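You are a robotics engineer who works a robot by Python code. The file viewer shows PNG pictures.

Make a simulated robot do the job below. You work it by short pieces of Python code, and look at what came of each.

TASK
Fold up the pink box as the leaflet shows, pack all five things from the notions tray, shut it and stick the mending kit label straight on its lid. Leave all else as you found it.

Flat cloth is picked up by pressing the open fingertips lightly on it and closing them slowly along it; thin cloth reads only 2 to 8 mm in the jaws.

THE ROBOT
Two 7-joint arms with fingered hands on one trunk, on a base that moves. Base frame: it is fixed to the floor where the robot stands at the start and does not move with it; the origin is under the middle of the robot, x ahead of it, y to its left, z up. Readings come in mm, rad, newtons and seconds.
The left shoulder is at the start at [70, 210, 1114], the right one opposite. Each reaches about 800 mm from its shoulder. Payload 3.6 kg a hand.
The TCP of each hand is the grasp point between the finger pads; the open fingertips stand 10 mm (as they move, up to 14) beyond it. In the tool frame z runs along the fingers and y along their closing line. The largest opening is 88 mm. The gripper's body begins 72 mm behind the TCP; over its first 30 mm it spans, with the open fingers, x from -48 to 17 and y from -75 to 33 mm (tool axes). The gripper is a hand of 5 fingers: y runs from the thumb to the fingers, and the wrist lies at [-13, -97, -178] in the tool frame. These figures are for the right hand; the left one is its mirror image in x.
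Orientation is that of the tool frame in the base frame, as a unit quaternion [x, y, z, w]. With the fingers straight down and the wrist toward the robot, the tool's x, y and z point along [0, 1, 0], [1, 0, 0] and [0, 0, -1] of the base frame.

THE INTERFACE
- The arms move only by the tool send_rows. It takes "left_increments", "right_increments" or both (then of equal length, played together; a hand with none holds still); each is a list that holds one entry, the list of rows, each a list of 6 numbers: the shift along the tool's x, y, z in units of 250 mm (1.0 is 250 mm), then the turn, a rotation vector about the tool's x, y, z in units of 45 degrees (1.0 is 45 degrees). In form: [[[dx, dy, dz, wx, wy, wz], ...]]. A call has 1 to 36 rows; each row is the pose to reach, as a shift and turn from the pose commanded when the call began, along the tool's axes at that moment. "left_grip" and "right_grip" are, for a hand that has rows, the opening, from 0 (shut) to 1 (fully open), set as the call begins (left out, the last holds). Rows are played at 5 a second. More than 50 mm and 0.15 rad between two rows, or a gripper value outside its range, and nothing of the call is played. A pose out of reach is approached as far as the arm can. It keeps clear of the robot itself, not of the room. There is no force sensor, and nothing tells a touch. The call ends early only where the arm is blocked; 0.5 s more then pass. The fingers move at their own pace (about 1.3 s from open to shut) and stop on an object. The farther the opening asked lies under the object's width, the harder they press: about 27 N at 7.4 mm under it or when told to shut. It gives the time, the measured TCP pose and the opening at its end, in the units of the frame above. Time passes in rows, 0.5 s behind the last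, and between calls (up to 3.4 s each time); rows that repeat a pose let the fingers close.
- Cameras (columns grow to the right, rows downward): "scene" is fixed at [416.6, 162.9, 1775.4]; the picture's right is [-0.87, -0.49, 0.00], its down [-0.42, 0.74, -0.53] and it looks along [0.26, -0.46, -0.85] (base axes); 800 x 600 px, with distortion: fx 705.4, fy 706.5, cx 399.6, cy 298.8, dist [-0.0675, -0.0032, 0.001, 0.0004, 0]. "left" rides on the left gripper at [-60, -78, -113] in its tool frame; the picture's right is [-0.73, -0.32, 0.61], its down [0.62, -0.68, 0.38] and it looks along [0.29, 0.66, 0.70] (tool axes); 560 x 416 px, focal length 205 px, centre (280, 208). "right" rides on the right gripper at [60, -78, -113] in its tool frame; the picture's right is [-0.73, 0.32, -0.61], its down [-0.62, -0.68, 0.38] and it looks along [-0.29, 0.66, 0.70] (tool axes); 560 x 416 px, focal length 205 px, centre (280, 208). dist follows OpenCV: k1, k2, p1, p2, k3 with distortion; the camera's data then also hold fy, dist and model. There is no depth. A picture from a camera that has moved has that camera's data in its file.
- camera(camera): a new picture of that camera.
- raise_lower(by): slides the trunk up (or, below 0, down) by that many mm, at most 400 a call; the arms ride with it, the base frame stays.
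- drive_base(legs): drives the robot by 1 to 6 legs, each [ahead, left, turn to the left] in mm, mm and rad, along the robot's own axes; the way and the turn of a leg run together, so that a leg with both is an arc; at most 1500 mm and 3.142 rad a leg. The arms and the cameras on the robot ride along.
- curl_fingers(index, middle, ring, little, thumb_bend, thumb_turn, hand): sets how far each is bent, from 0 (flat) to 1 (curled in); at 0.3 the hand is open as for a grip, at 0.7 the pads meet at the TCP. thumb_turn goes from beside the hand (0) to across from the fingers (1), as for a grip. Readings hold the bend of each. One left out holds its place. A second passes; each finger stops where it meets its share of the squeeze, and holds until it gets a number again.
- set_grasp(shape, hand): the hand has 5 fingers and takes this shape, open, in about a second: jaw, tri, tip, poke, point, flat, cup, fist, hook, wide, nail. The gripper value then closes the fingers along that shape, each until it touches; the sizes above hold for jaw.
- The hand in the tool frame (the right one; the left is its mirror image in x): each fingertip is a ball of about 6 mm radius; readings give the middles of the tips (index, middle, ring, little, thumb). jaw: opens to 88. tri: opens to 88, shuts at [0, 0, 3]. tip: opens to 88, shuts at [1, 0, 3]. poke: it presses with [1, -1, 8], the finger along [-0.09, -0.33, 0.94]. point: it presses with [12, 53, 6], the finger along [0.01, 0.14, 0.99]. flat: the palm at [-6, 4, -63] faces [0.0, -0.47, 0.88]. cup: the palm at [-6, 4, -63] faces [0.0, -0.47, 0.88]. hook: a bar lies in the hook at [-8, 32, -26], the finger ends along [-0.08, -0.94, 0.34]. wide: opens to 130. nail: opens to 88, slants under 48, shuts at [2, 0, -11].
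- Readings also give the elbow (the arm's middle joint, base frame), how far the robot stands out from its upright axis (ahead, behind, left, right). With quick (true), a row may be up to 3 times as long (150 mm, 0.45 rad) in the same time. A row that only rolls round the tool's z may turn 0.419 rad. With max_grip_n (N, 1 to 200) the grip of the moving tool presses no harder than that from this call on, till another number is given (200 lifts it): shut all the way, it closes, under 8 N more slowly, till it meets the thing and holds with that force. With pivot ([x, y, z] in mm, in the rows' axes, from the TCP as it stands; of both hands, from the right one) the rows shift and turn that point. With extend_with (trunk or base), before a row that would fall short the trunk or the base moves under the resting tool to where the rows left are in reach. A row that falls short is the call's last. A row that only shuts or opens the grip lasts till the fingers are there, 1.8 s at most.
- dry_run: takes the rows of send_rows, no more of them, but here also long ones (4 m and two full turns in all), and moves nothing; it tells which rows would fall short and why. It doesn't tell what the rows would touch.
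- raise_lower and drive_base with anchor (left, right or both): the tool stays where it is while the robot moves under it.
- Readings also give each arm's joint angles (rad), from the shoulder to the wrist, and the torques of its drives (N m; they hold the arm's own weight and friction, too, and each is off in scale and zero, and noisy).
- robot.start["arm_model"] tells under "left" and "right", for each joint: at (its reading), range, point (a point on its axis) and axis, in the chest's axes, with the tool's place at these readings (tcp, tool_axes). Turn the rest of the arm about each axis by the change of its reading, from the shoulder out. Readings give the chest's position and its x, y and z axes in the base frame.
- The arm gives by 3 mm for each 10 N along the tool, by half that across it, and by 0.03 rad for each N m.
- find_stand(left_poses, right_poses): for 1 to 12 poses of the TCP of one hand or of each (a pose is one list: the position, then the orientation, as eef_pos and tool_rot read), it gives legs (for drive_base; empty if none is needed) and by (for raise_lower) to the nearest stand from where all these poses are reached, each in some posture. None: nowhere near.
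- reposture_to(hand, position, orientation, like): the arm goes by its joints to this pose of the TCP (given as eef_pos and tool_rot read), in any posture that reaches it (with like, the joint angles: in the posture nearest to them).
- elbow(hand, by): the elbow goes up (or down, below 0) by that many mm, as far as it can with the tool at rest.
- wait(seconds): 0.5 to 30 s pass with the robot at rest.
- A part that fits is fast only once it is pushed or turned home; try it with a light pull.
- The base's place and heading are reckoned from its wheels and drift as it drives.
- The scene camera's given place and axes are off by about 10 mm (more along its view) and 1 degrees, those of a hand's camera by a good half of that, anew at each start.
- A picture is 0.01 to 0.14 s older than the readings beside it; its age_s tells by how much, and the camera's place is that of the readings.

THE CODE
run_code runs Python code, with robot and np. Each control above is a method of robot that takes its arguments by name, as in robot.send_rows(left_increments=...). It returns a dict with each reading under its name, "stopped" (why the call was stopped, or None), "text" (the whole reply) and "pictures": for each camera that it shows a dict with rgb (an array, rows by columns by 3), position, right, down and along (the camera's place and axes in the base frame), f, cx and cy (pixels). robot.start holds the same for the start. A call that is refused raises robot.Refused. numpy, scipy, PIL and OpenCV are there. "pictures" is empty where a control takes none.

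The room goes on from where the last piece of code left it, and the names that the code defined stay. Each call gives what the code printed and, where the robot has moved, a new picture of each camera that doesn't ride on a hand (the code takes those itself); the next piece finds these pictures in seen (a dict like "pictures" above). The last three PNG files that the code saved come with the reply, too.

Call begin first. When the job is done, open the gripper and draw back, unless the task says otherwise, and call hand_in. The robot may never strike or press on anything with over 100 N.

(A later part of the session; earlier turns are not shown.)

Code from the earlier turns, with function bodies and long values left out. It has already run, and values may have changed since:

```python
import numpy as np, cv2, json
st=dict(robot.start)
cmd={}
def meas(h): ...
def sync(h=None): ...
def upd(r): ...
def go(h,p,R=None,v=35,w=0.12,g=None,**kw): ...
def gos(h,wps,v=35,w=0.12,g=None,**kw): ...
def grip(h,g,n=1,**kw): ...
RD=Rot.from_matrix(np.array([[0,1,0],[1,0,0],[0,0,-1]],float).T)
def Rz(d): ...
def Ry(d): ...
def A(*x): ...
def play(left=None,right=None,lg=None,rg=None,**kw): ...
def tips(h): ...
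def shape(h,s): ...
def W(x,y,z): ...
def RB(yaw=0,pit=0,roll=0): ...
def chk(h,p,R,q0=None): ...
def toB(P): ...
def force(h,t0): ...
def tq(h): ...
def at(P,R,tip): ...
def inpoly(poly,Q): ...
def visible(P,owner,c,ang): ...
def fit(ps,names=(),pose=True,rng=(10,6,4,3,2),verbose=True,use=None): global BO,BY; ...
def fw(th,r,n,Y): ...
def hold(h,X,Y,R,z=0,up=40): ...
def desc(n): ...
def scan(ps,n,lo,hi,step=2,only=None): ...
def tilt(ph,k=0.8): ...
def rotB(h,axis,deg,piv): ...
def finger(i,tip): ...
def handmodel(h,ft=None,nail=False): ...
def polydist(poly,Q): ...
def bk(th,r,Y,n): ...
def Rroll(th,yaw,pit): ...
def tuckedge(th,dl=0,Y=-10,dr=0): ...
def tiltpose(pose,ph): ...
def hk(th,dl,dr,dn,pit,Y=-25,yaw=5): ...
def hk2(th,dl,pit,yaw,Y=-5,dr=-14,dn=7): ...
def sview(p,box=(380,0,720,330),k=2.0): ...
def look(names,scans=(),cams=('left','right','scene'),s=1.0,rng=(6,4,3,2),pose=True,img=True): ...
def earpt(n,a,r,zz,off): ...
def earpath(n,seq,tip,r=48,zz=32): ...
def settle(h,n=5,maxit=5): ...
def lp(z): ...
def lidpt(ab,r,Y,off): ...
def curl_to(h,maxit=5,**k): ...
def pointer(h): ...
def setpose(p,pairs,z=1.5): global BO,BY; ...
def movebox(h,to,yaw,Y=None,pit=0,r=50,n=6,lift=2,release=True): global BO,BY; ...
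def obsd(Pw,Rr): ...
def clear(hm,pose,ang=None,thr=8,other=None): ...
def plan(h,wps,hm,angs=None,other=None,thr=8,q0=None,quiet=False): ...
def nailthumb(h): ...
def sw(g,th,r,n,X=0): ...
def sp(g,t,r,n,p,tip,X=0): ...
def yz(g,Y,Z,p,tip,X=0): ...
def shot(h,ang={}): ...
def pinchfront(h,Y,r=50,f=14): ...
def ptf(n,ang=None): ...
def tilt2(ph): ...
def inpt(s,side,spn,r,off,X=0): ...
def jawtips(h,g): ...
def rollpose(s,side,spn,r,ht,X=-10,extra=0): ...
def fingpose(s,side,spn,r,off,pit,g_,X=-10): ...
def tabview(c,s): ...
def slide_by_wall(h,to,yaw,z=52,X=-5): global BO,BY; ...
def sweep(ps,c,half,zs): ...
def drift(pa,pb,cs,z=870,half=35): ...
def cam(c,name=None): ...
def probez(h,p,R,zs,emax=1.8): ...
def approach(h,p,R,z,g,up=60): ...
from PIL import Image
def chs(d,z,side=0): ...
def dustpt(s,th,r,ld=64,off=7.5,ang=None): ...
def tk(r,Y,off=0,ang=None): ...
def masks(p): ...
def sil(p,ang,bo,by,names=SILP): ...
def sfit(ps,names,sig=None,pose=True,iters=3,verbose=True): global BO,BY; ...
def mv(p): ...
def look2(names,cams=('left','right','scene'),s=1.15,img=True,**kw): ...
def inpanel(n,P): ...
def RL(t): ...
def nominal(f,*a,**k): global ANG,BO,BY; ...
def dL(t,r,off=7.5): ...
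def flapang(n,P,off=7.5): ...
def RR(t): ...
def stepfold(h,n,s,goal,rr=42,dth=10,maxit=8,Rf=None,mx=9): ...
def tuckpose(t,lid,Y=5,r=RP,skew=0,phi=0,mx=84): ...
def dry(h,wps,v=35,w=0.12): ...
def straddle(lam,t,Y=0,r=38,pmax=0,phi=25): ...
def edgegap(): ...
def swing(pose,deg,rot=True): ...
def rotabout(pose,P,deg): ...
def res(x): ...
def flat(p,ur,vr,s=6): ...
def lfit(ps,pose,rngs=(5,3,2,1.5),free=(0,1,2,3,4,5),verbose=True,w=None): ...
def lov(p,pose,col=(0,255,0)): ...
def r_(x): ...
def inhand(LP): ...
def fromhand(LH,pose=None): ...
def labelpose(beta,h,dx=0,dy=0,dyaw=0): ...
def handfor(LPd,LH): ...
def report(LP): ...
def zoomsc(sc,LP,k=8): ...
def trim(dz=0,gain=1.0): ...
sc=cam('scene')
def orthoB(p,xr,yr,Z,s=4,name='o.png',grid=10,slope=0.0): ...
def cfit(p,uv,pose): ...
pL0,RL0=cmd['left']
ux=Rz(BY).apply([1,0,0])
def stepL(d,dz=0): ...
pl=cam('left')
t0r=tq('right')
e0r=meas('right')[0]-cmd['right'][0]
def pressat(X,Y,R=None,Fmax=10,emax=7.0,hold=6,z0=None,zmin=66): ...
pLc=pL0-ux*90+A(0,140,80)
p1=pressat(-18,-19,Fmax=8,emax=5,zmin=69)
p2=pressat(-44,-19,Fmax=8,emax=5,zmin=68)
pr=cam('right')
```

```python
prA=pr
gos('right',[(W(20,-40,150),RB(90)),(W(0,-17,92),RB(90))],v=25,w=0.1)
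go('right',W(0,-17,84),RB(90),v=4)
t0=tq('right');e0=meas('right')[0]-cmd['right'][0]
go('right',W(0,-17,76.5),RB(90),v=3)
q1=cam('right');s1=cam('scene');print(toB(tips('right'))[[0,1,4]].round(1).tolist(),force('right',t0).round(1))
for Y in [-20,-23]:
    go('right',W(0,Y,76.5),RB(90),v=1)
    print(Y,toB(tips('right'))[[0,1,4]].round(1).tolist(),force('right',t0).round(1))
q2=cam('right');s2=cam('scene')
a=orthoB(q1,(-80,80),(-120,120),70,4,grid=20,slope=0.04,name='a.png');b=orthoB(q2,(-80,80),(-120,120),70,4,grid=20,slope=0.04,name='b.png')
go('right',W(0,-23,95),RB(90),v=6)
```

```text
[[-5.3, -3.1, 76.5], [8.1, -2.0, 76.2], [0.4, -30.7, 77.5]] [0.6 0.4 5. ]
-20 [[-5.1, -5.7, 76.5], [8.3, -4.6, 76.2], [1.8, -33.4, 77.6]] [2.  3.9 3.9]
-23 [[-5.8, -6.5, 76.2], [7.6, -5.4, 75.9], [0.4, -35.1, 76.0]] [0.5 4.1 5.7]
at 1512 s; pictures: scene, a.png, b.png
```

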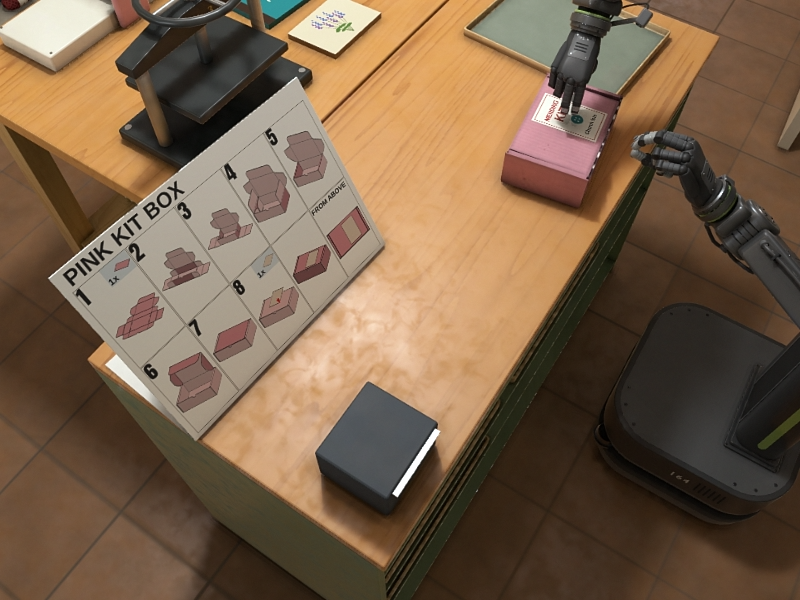

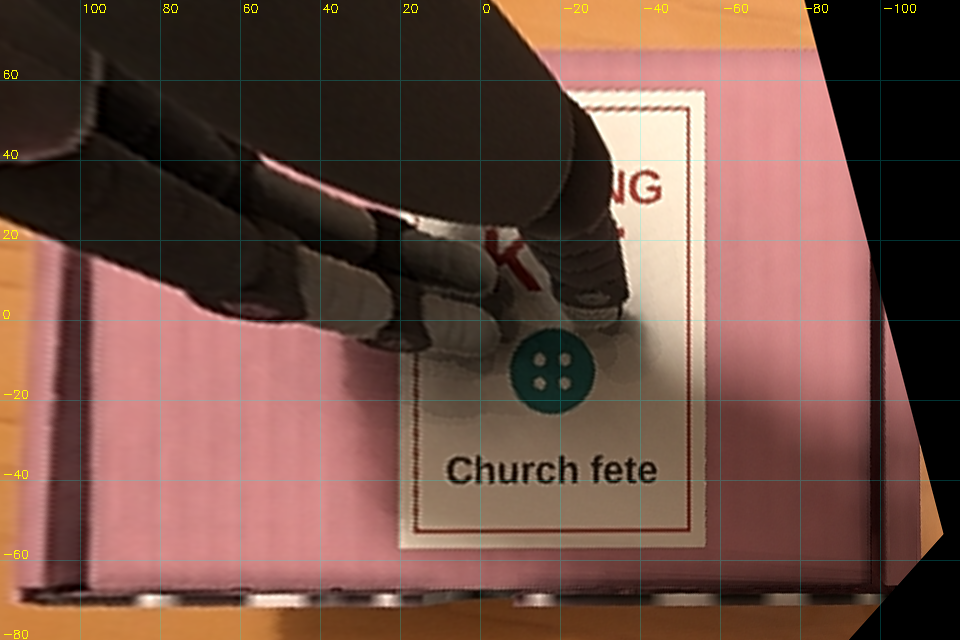

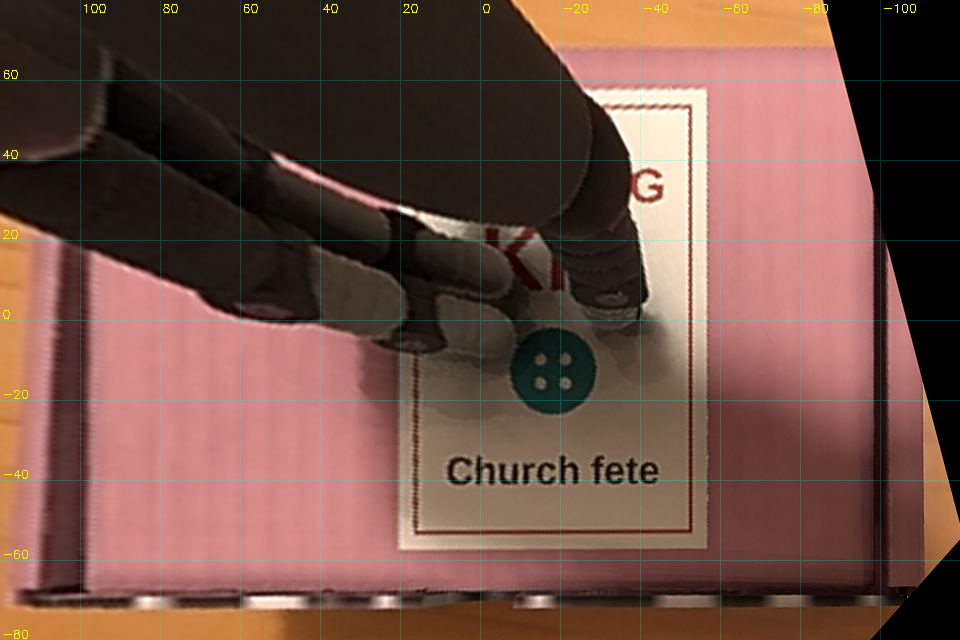

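```python
for Yc in [-3,-34]:
    zf=lambda X:76.3+0.04*X
    go('right',W(-42,Yc,92),RB(90),v=12);go('right',W(-42,Yc,82),RB(90),v=4)
    t0=tq('right')
    go('right',W(-42,Yc,zf(-42)),RB(90),v=3);print(force('right',t0).round(1))
    s1=cam('scene')
    for X in [-30,0,22,45]:
        go('right',W(X,Yc,zf(X)),RB(90),v=4)
        s2=cam('scene')
        a=cv2.cvtColor(s1['rgb'][150:215,490:600],cv2.COLOR_RGB2GRAY).astype(np.float32);b=cv2.cvtColor(s2['rgb'][150:215,490:600],cv2.COLOR_RGB2GRAY).astype(np.float32)
        sh=cv2.phaseCorrelate(a,b)[0]
        print(Yc,X,force('right',t0).round(1),toB(tips('right'))[[0,4]].round(1).tolist(),'box shift px',np.round(sh,1))
        if np.hypot(*sh)>2.5: print('box moves');break
    go('right',cmd['right'][0]+A(0,0,16),RB(90),v=6)
go('right',W(30,-40,150),RB(90),v=20)
gos('right',[(A(640,-873,1030),Rz(55)*Ry(-8)*RD)],v=25,w=0.1)
grip('right',None,3)
pr=cam('right')
Image.fromarray(pr['rgb']).resize((1120,832),Image.BICUBIC).save('a.png')
orthoB(pr,(-90,90),(-130,130),70,4,grid=20,slope=0.04);
```

```text
[1.  1.5 5.1]
-3 -30 [-2.3  0.1  5.3] [[-38.6, 10.9, 75.7], [-31.3, -16.5, 76.9]] box shift px [-0.  -0.1]
-3 0 [-1.9  0.1  5. ] [[-8.3, 10.4, 75.0], [-0.7, -18.6, 75.9]] box shift px [ 0. -0.]
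-3 22 [-1.4  1.6  4.9] [[13.0, 11.4, 77.2], [21.1, -16.0, 77.8]] box shift px [-0. -0.]
-3 45 [-1.4  0.3  4.4] [[36.4, 11.3, 77.5], [43.1, -15.3, 77.5]] box shift px [-0. -0.]
[1.3 0.3 5.4]
-34 -30 [-0.6  2.1  3. ] [[-37.6, -20.2, 75.5], [-29.4, -46.9, 76.5]] box shift px [-0.  0.]
-34 0 [-2.9  0.5  5.2] [[-8.5, -19.7, 76.0], [-0.2, -46.9, 75.6]] box shift px [ 0. -0.]
-34 22 [-1.8  0.2  2.9] [[13.9, -19.3, 76.6], [20.8, -46.3, 76.4]] box shift px [-0. -0.]
-34 45 [-1.7  1.2  2.8] [[36.6, -20.6, 77.1], [45.2, -48.8, 77.6]] box shift px [-0. -0.]
at 1540 s; pictures: scene, a.png, o.png
```

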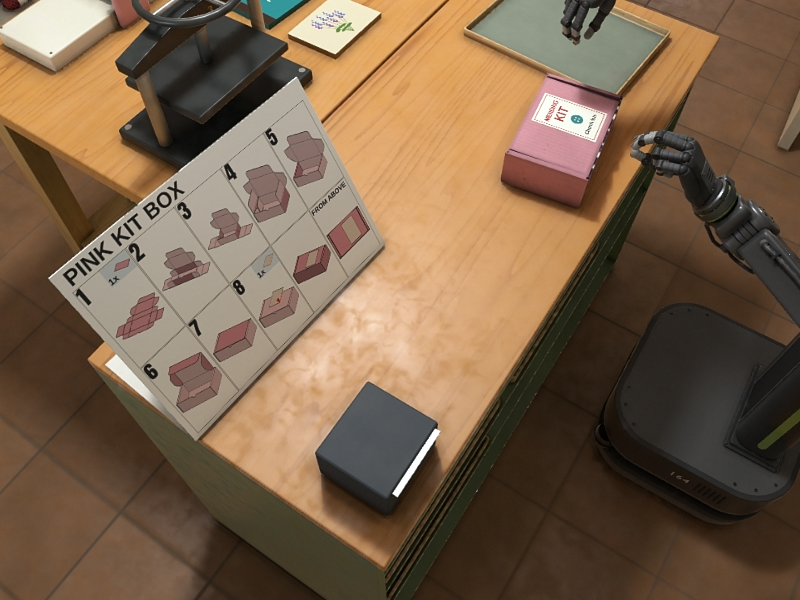

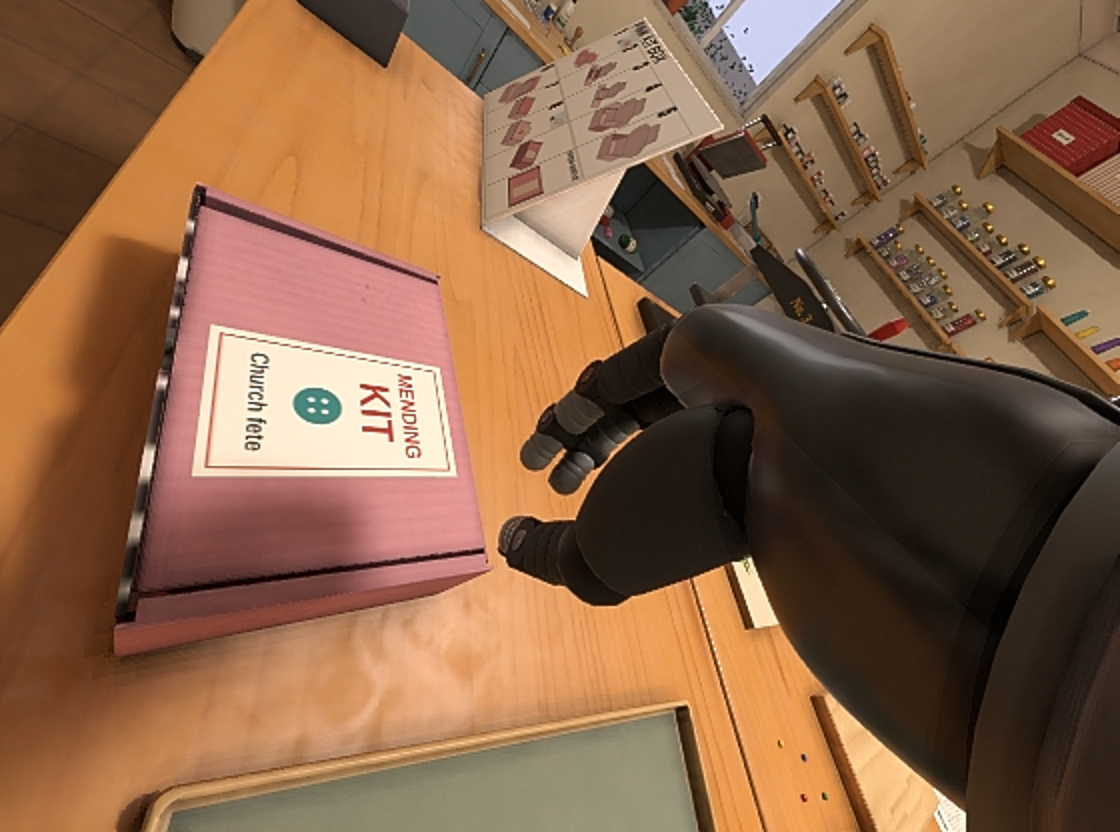

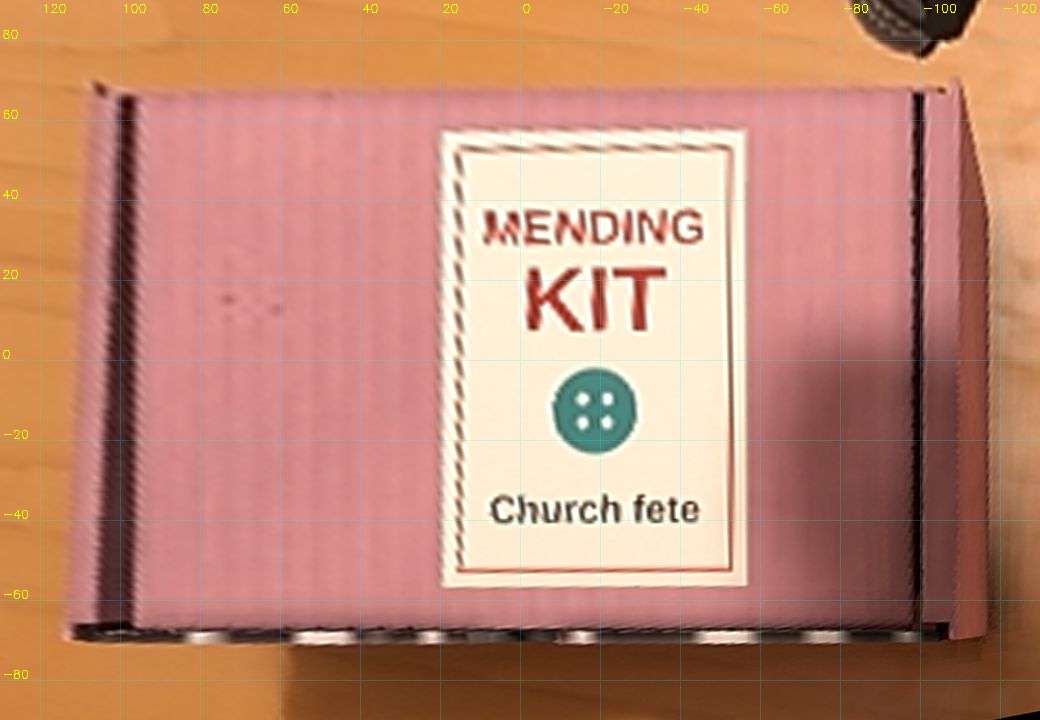

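```python
pR=A(540,-1000,1120);RR=Rz(45)*Ry(-20)*RD
chk('right',pR,RR)
pL=cmd['left'][0]+A(0,60,60);chk('left',pL,RL0)
gos('right',[(A(620,-900,1090),Rz(55)*Ry(-8)*RD),(pR,RR)],v=25,w=0.1)
go('left',pL,RL0,v=25)
shape('right','jaw');shape('left','jaw')
play(left=[cmd['left']]*6,right=[cmd['right']]*6,lg=1.0,rg=1.0,max_grip_n=200)
upd(robot.wait(seconds=15))
print(st['left_grip_width'],st['right_grip_width'],toB(tips('left')).round(0),toB(tips('right')).round(0))
sc=cam('scene');pr=cam('right');pl=cam('left')
s0=robot.start['pictures']['scene']['rgb'] if robot.start.get('pictures') else np.array(Image.open('scene0.png').convert('RGB'))
Image.fromarray(np.hstack([s0,sc['rgb']])).save('a.png')
Image.fromarray(cv2.addWeighted(s0,0.5,sc['rgb'],0.5,0)).resize((1200,900),Image.BICUBIC).save('b.png')
Image.fromarray(np.hstack([pl['rgb'],pr['rgb']])).resize((1680,624),Image.BICUBIC).save('c.png')
```

```text
right [  540. -1000.  1120.] q [ 1.57  1.23 -1.46  2.26  1.42 -0.68  0.26] err 0.0 margin 0.26 elbow [  248.4  -1334.71  1227.44]
left [ 477.97 -593.18 1098.48] q [-0.78  0.6   0.    2.51  1.3   0.72 -1.09] err 19.9 margin 0.00 elbow [  36.08 -441.35 1022.91]
NOTE [] {'left hand out of reach, approached as far as the arm can': 'row 4 (row 4: joint 4 at its end (1 is at the shoulder); short by 20.0 mm and 0.0 rad)'}
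STOPPED None [('left', array([ 478.2, -606.6, 1083.7]), array([ 477.97, -593.18, 1098.48]))]
Traceback (most recent call last):
  File "code233", line 5, in <module>
    go('left',pL,RL0,v=25)
    ~~^^^^^^^^^^^^^^^^^^^^
  File "code5", line 55, in go
    return gos(h,[(p,R)],v,w,g,**kw)
  File "code5", line 58, in gos
    return play(**a,**kw)
  File "code14", line 23, in play
    raise RuntimeError('move stopped/short')
RuntimeError: move stopped/short
at 1544 s; pictures: scene
```

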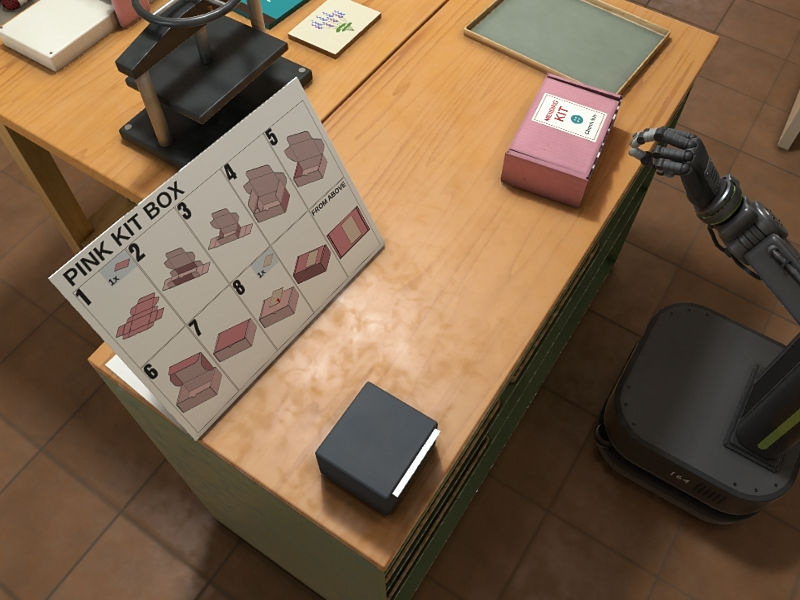

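```python
go('left',cmd['left'][0]+A(15,0,-8),cmd['left'][1],v=10)
shape('right','jaw');shape('left','jaw')
play(left=[cmd['left']]*6,right=[cmd['right']]*6,lg=1.0,rg=1.0,max_grip_n=200)
upd(robot.wait(seconds=15))
print(st['left_grip_width'],st['right_grip_width'],toB(tips('left')).round(0),toB(tips('right')).round(0))
sc=cam('scene');pr=cam('right');pl=cam('left')
s0=np.array(Image.open('scene0.png').convert('RGB').resize((800,600)))
Image.fromarray(np.hstack([s0,sc['rgb']])).save('a.png')
Image.fromarray(cv2.addWeighted(s0,0.5,sc['rgb'],0.5,0)).resize((1200,900),Image.BICUBIC).save('b.png')
Image.fromarray(np.hstack([pl['rgb'],pr['rgb']])).resize((1680,624),Image.BICUBIC).save('c.png')
```

```text
83.1 86.1 [[ -98.  163.  264.]
 [ -97.  176.  264.]
 [ -99.  191.  264.]
 [-115.  202.  262.]
 [-112.  168.  165.]] [[ -49. -193.  275.]
 [ -39. -202.  272.]
 [ -30. -213.  277.]
 [ -27. -228.  291.]
 [-115. -258.  241.]]
at 1563 s; pictures: scene, a.png, b.png, c.png
```

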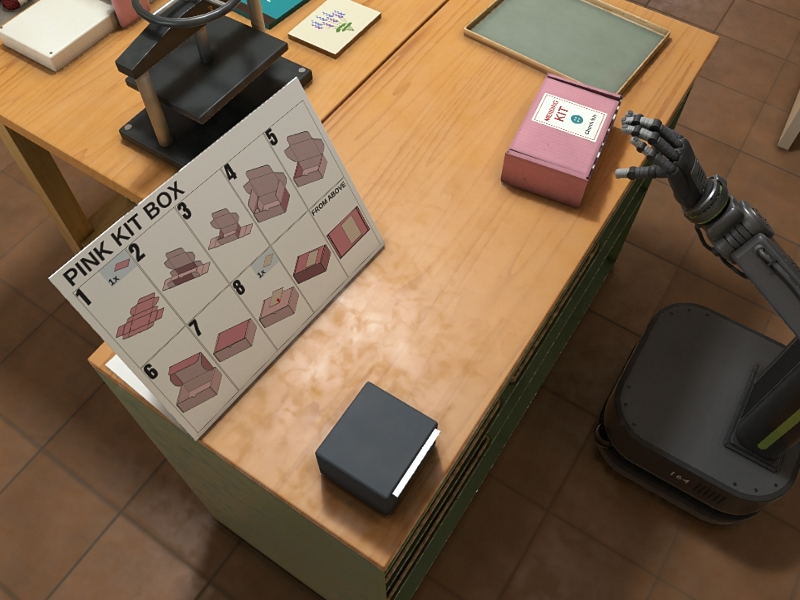

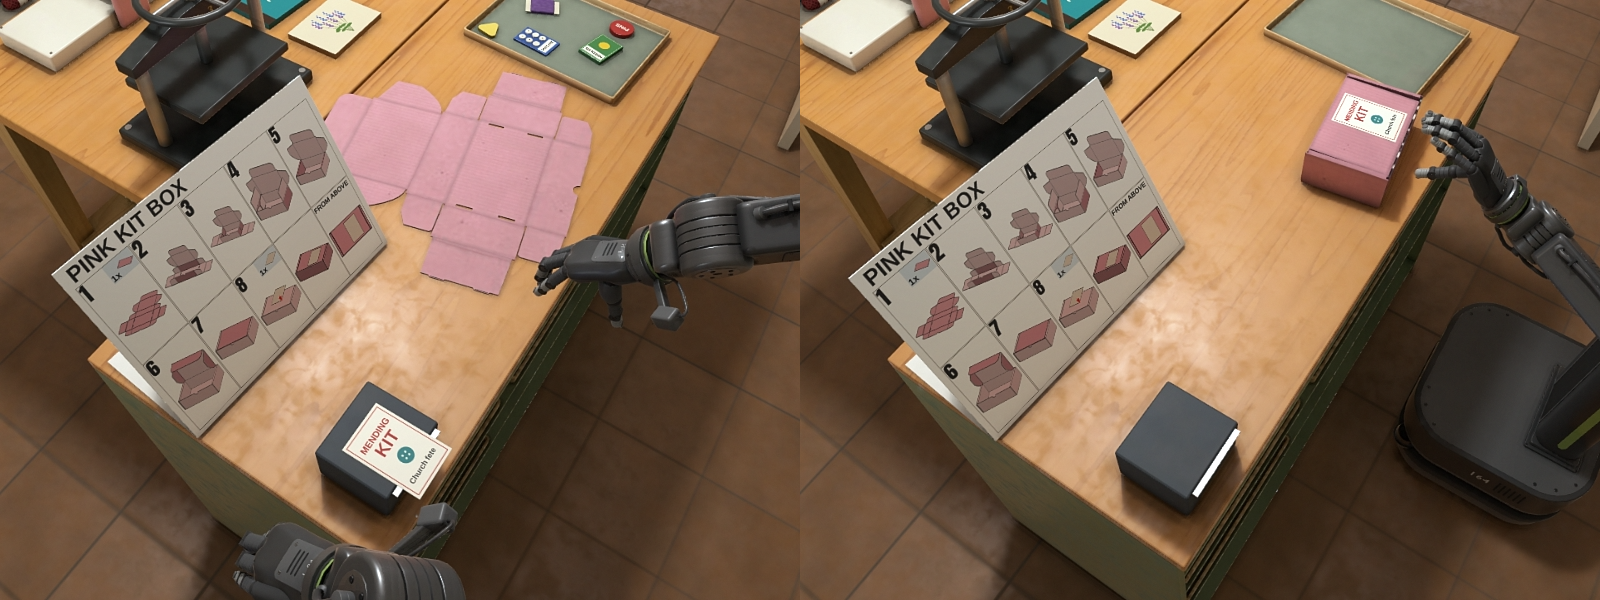

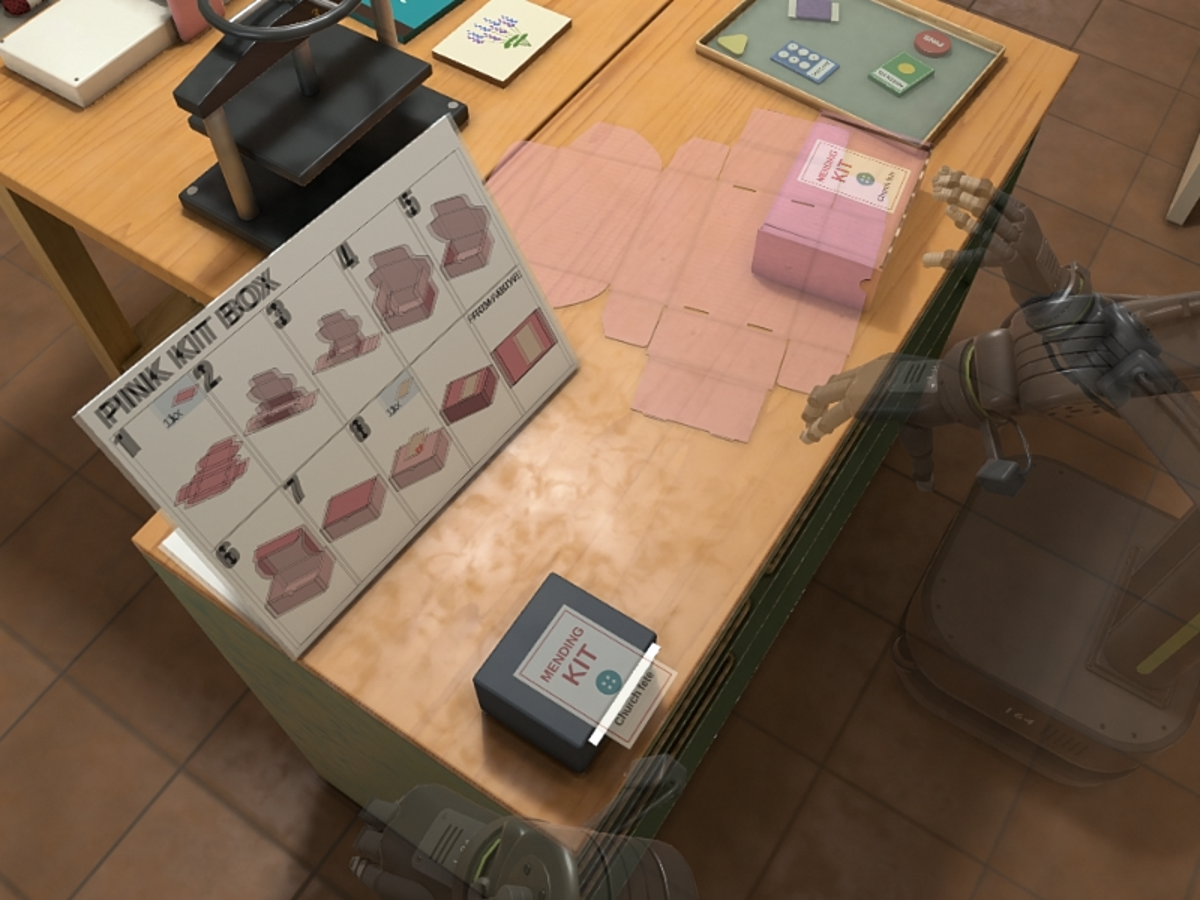

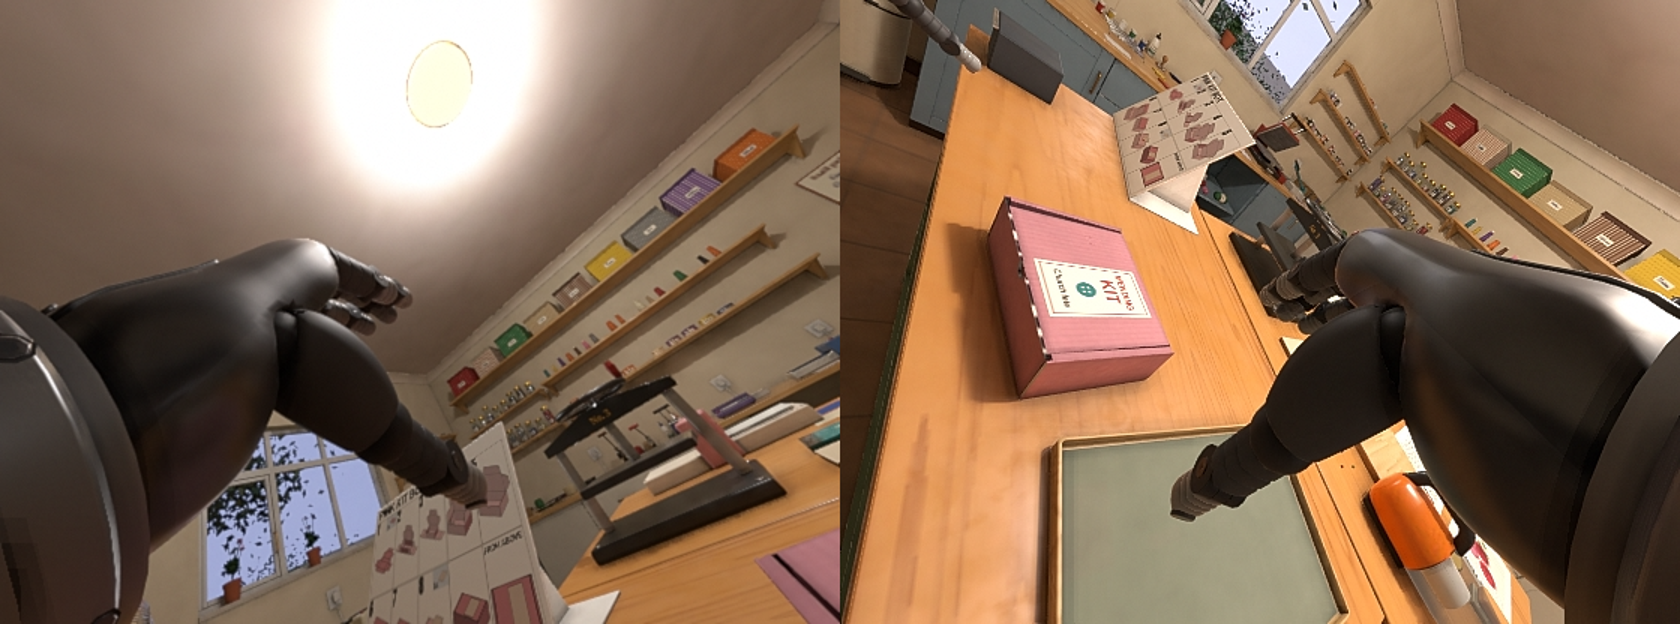

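```python
print(st['trunk travel left (down, up)'])
up=min(100,abs(st['trunk travel left (down, up)'][1])-5)
r=upd(robot.raise_lower(by=float(up)));sync('left');sync('right');print(r['stopped'])
upd(robot.wait(seconds=3))
print(toB(tips('left')).round(0).tolist(),toB(tips('right')).round(0).tolist())
sc=cam('scene');pr=cam('right')
Image.fromarray(sc['rgb'][40:240,470:680]).resize((945,900),Image.BICUBIC).save('a.png')
```

```text
[-760.0, 180.0]
None
[[-99.0, 163.0, 365.0], [-98.0, 177.0, 364.0], [-100.0, 192.0, 364.0], [-116.0, 203.0, 363.0], [-113.0, 168.0, 266.0]] [[-49.0, -193.0, 375.0], [-39.0, -201.0, 373.0], [-30.0, -213.0, 377.0], [-27.0, -228.0, 391.0], [-115.0, -258.0, 342.0]]
at 1568 s; pictures: scene, a.png
```

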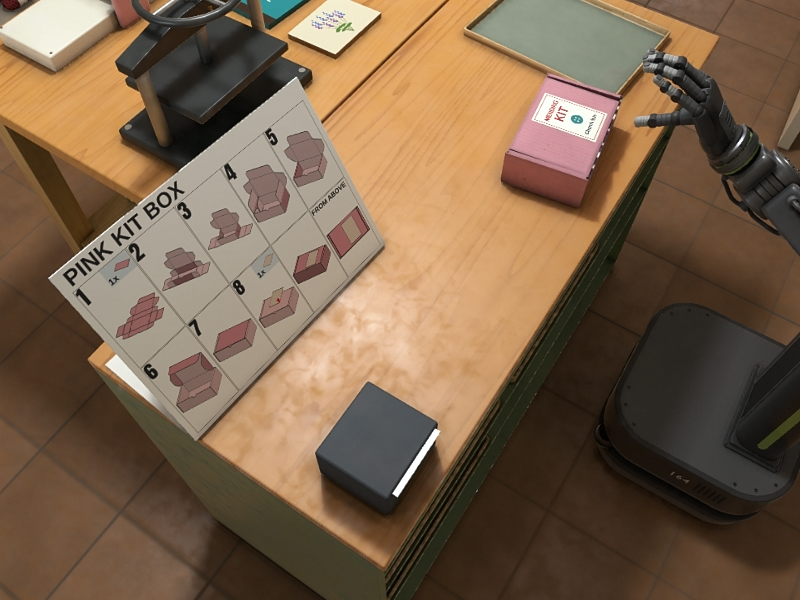

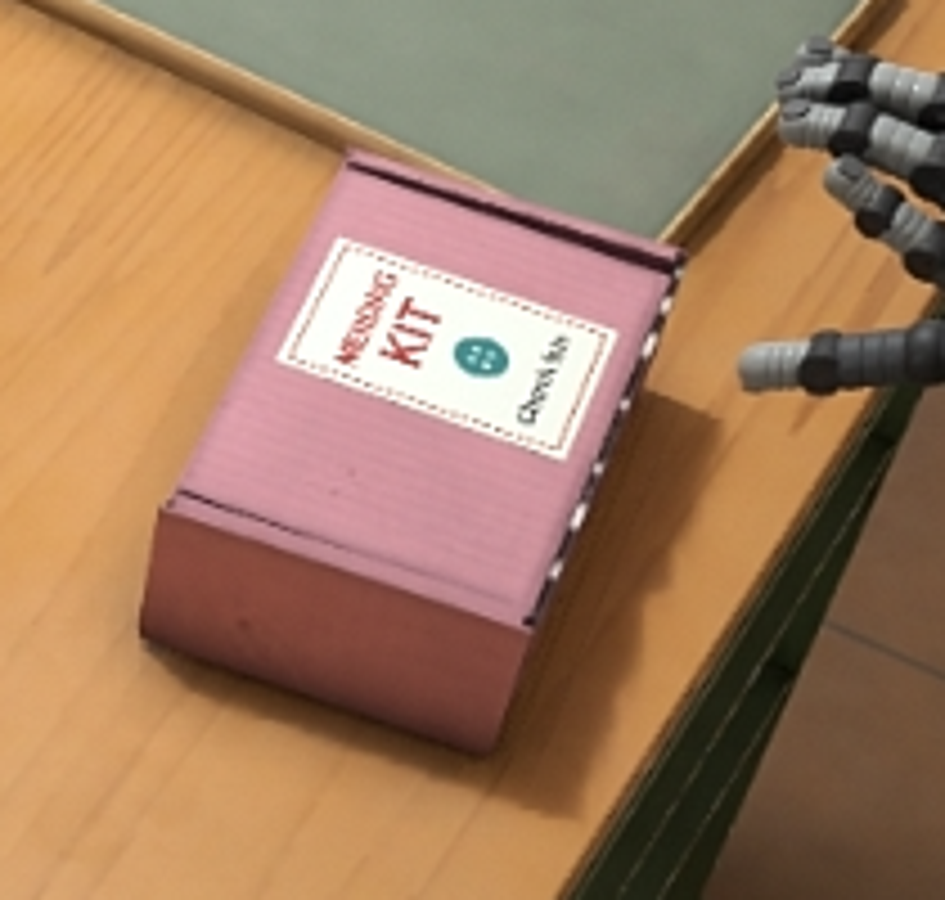

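Request:
hand_in()

```text
Handed in.
```

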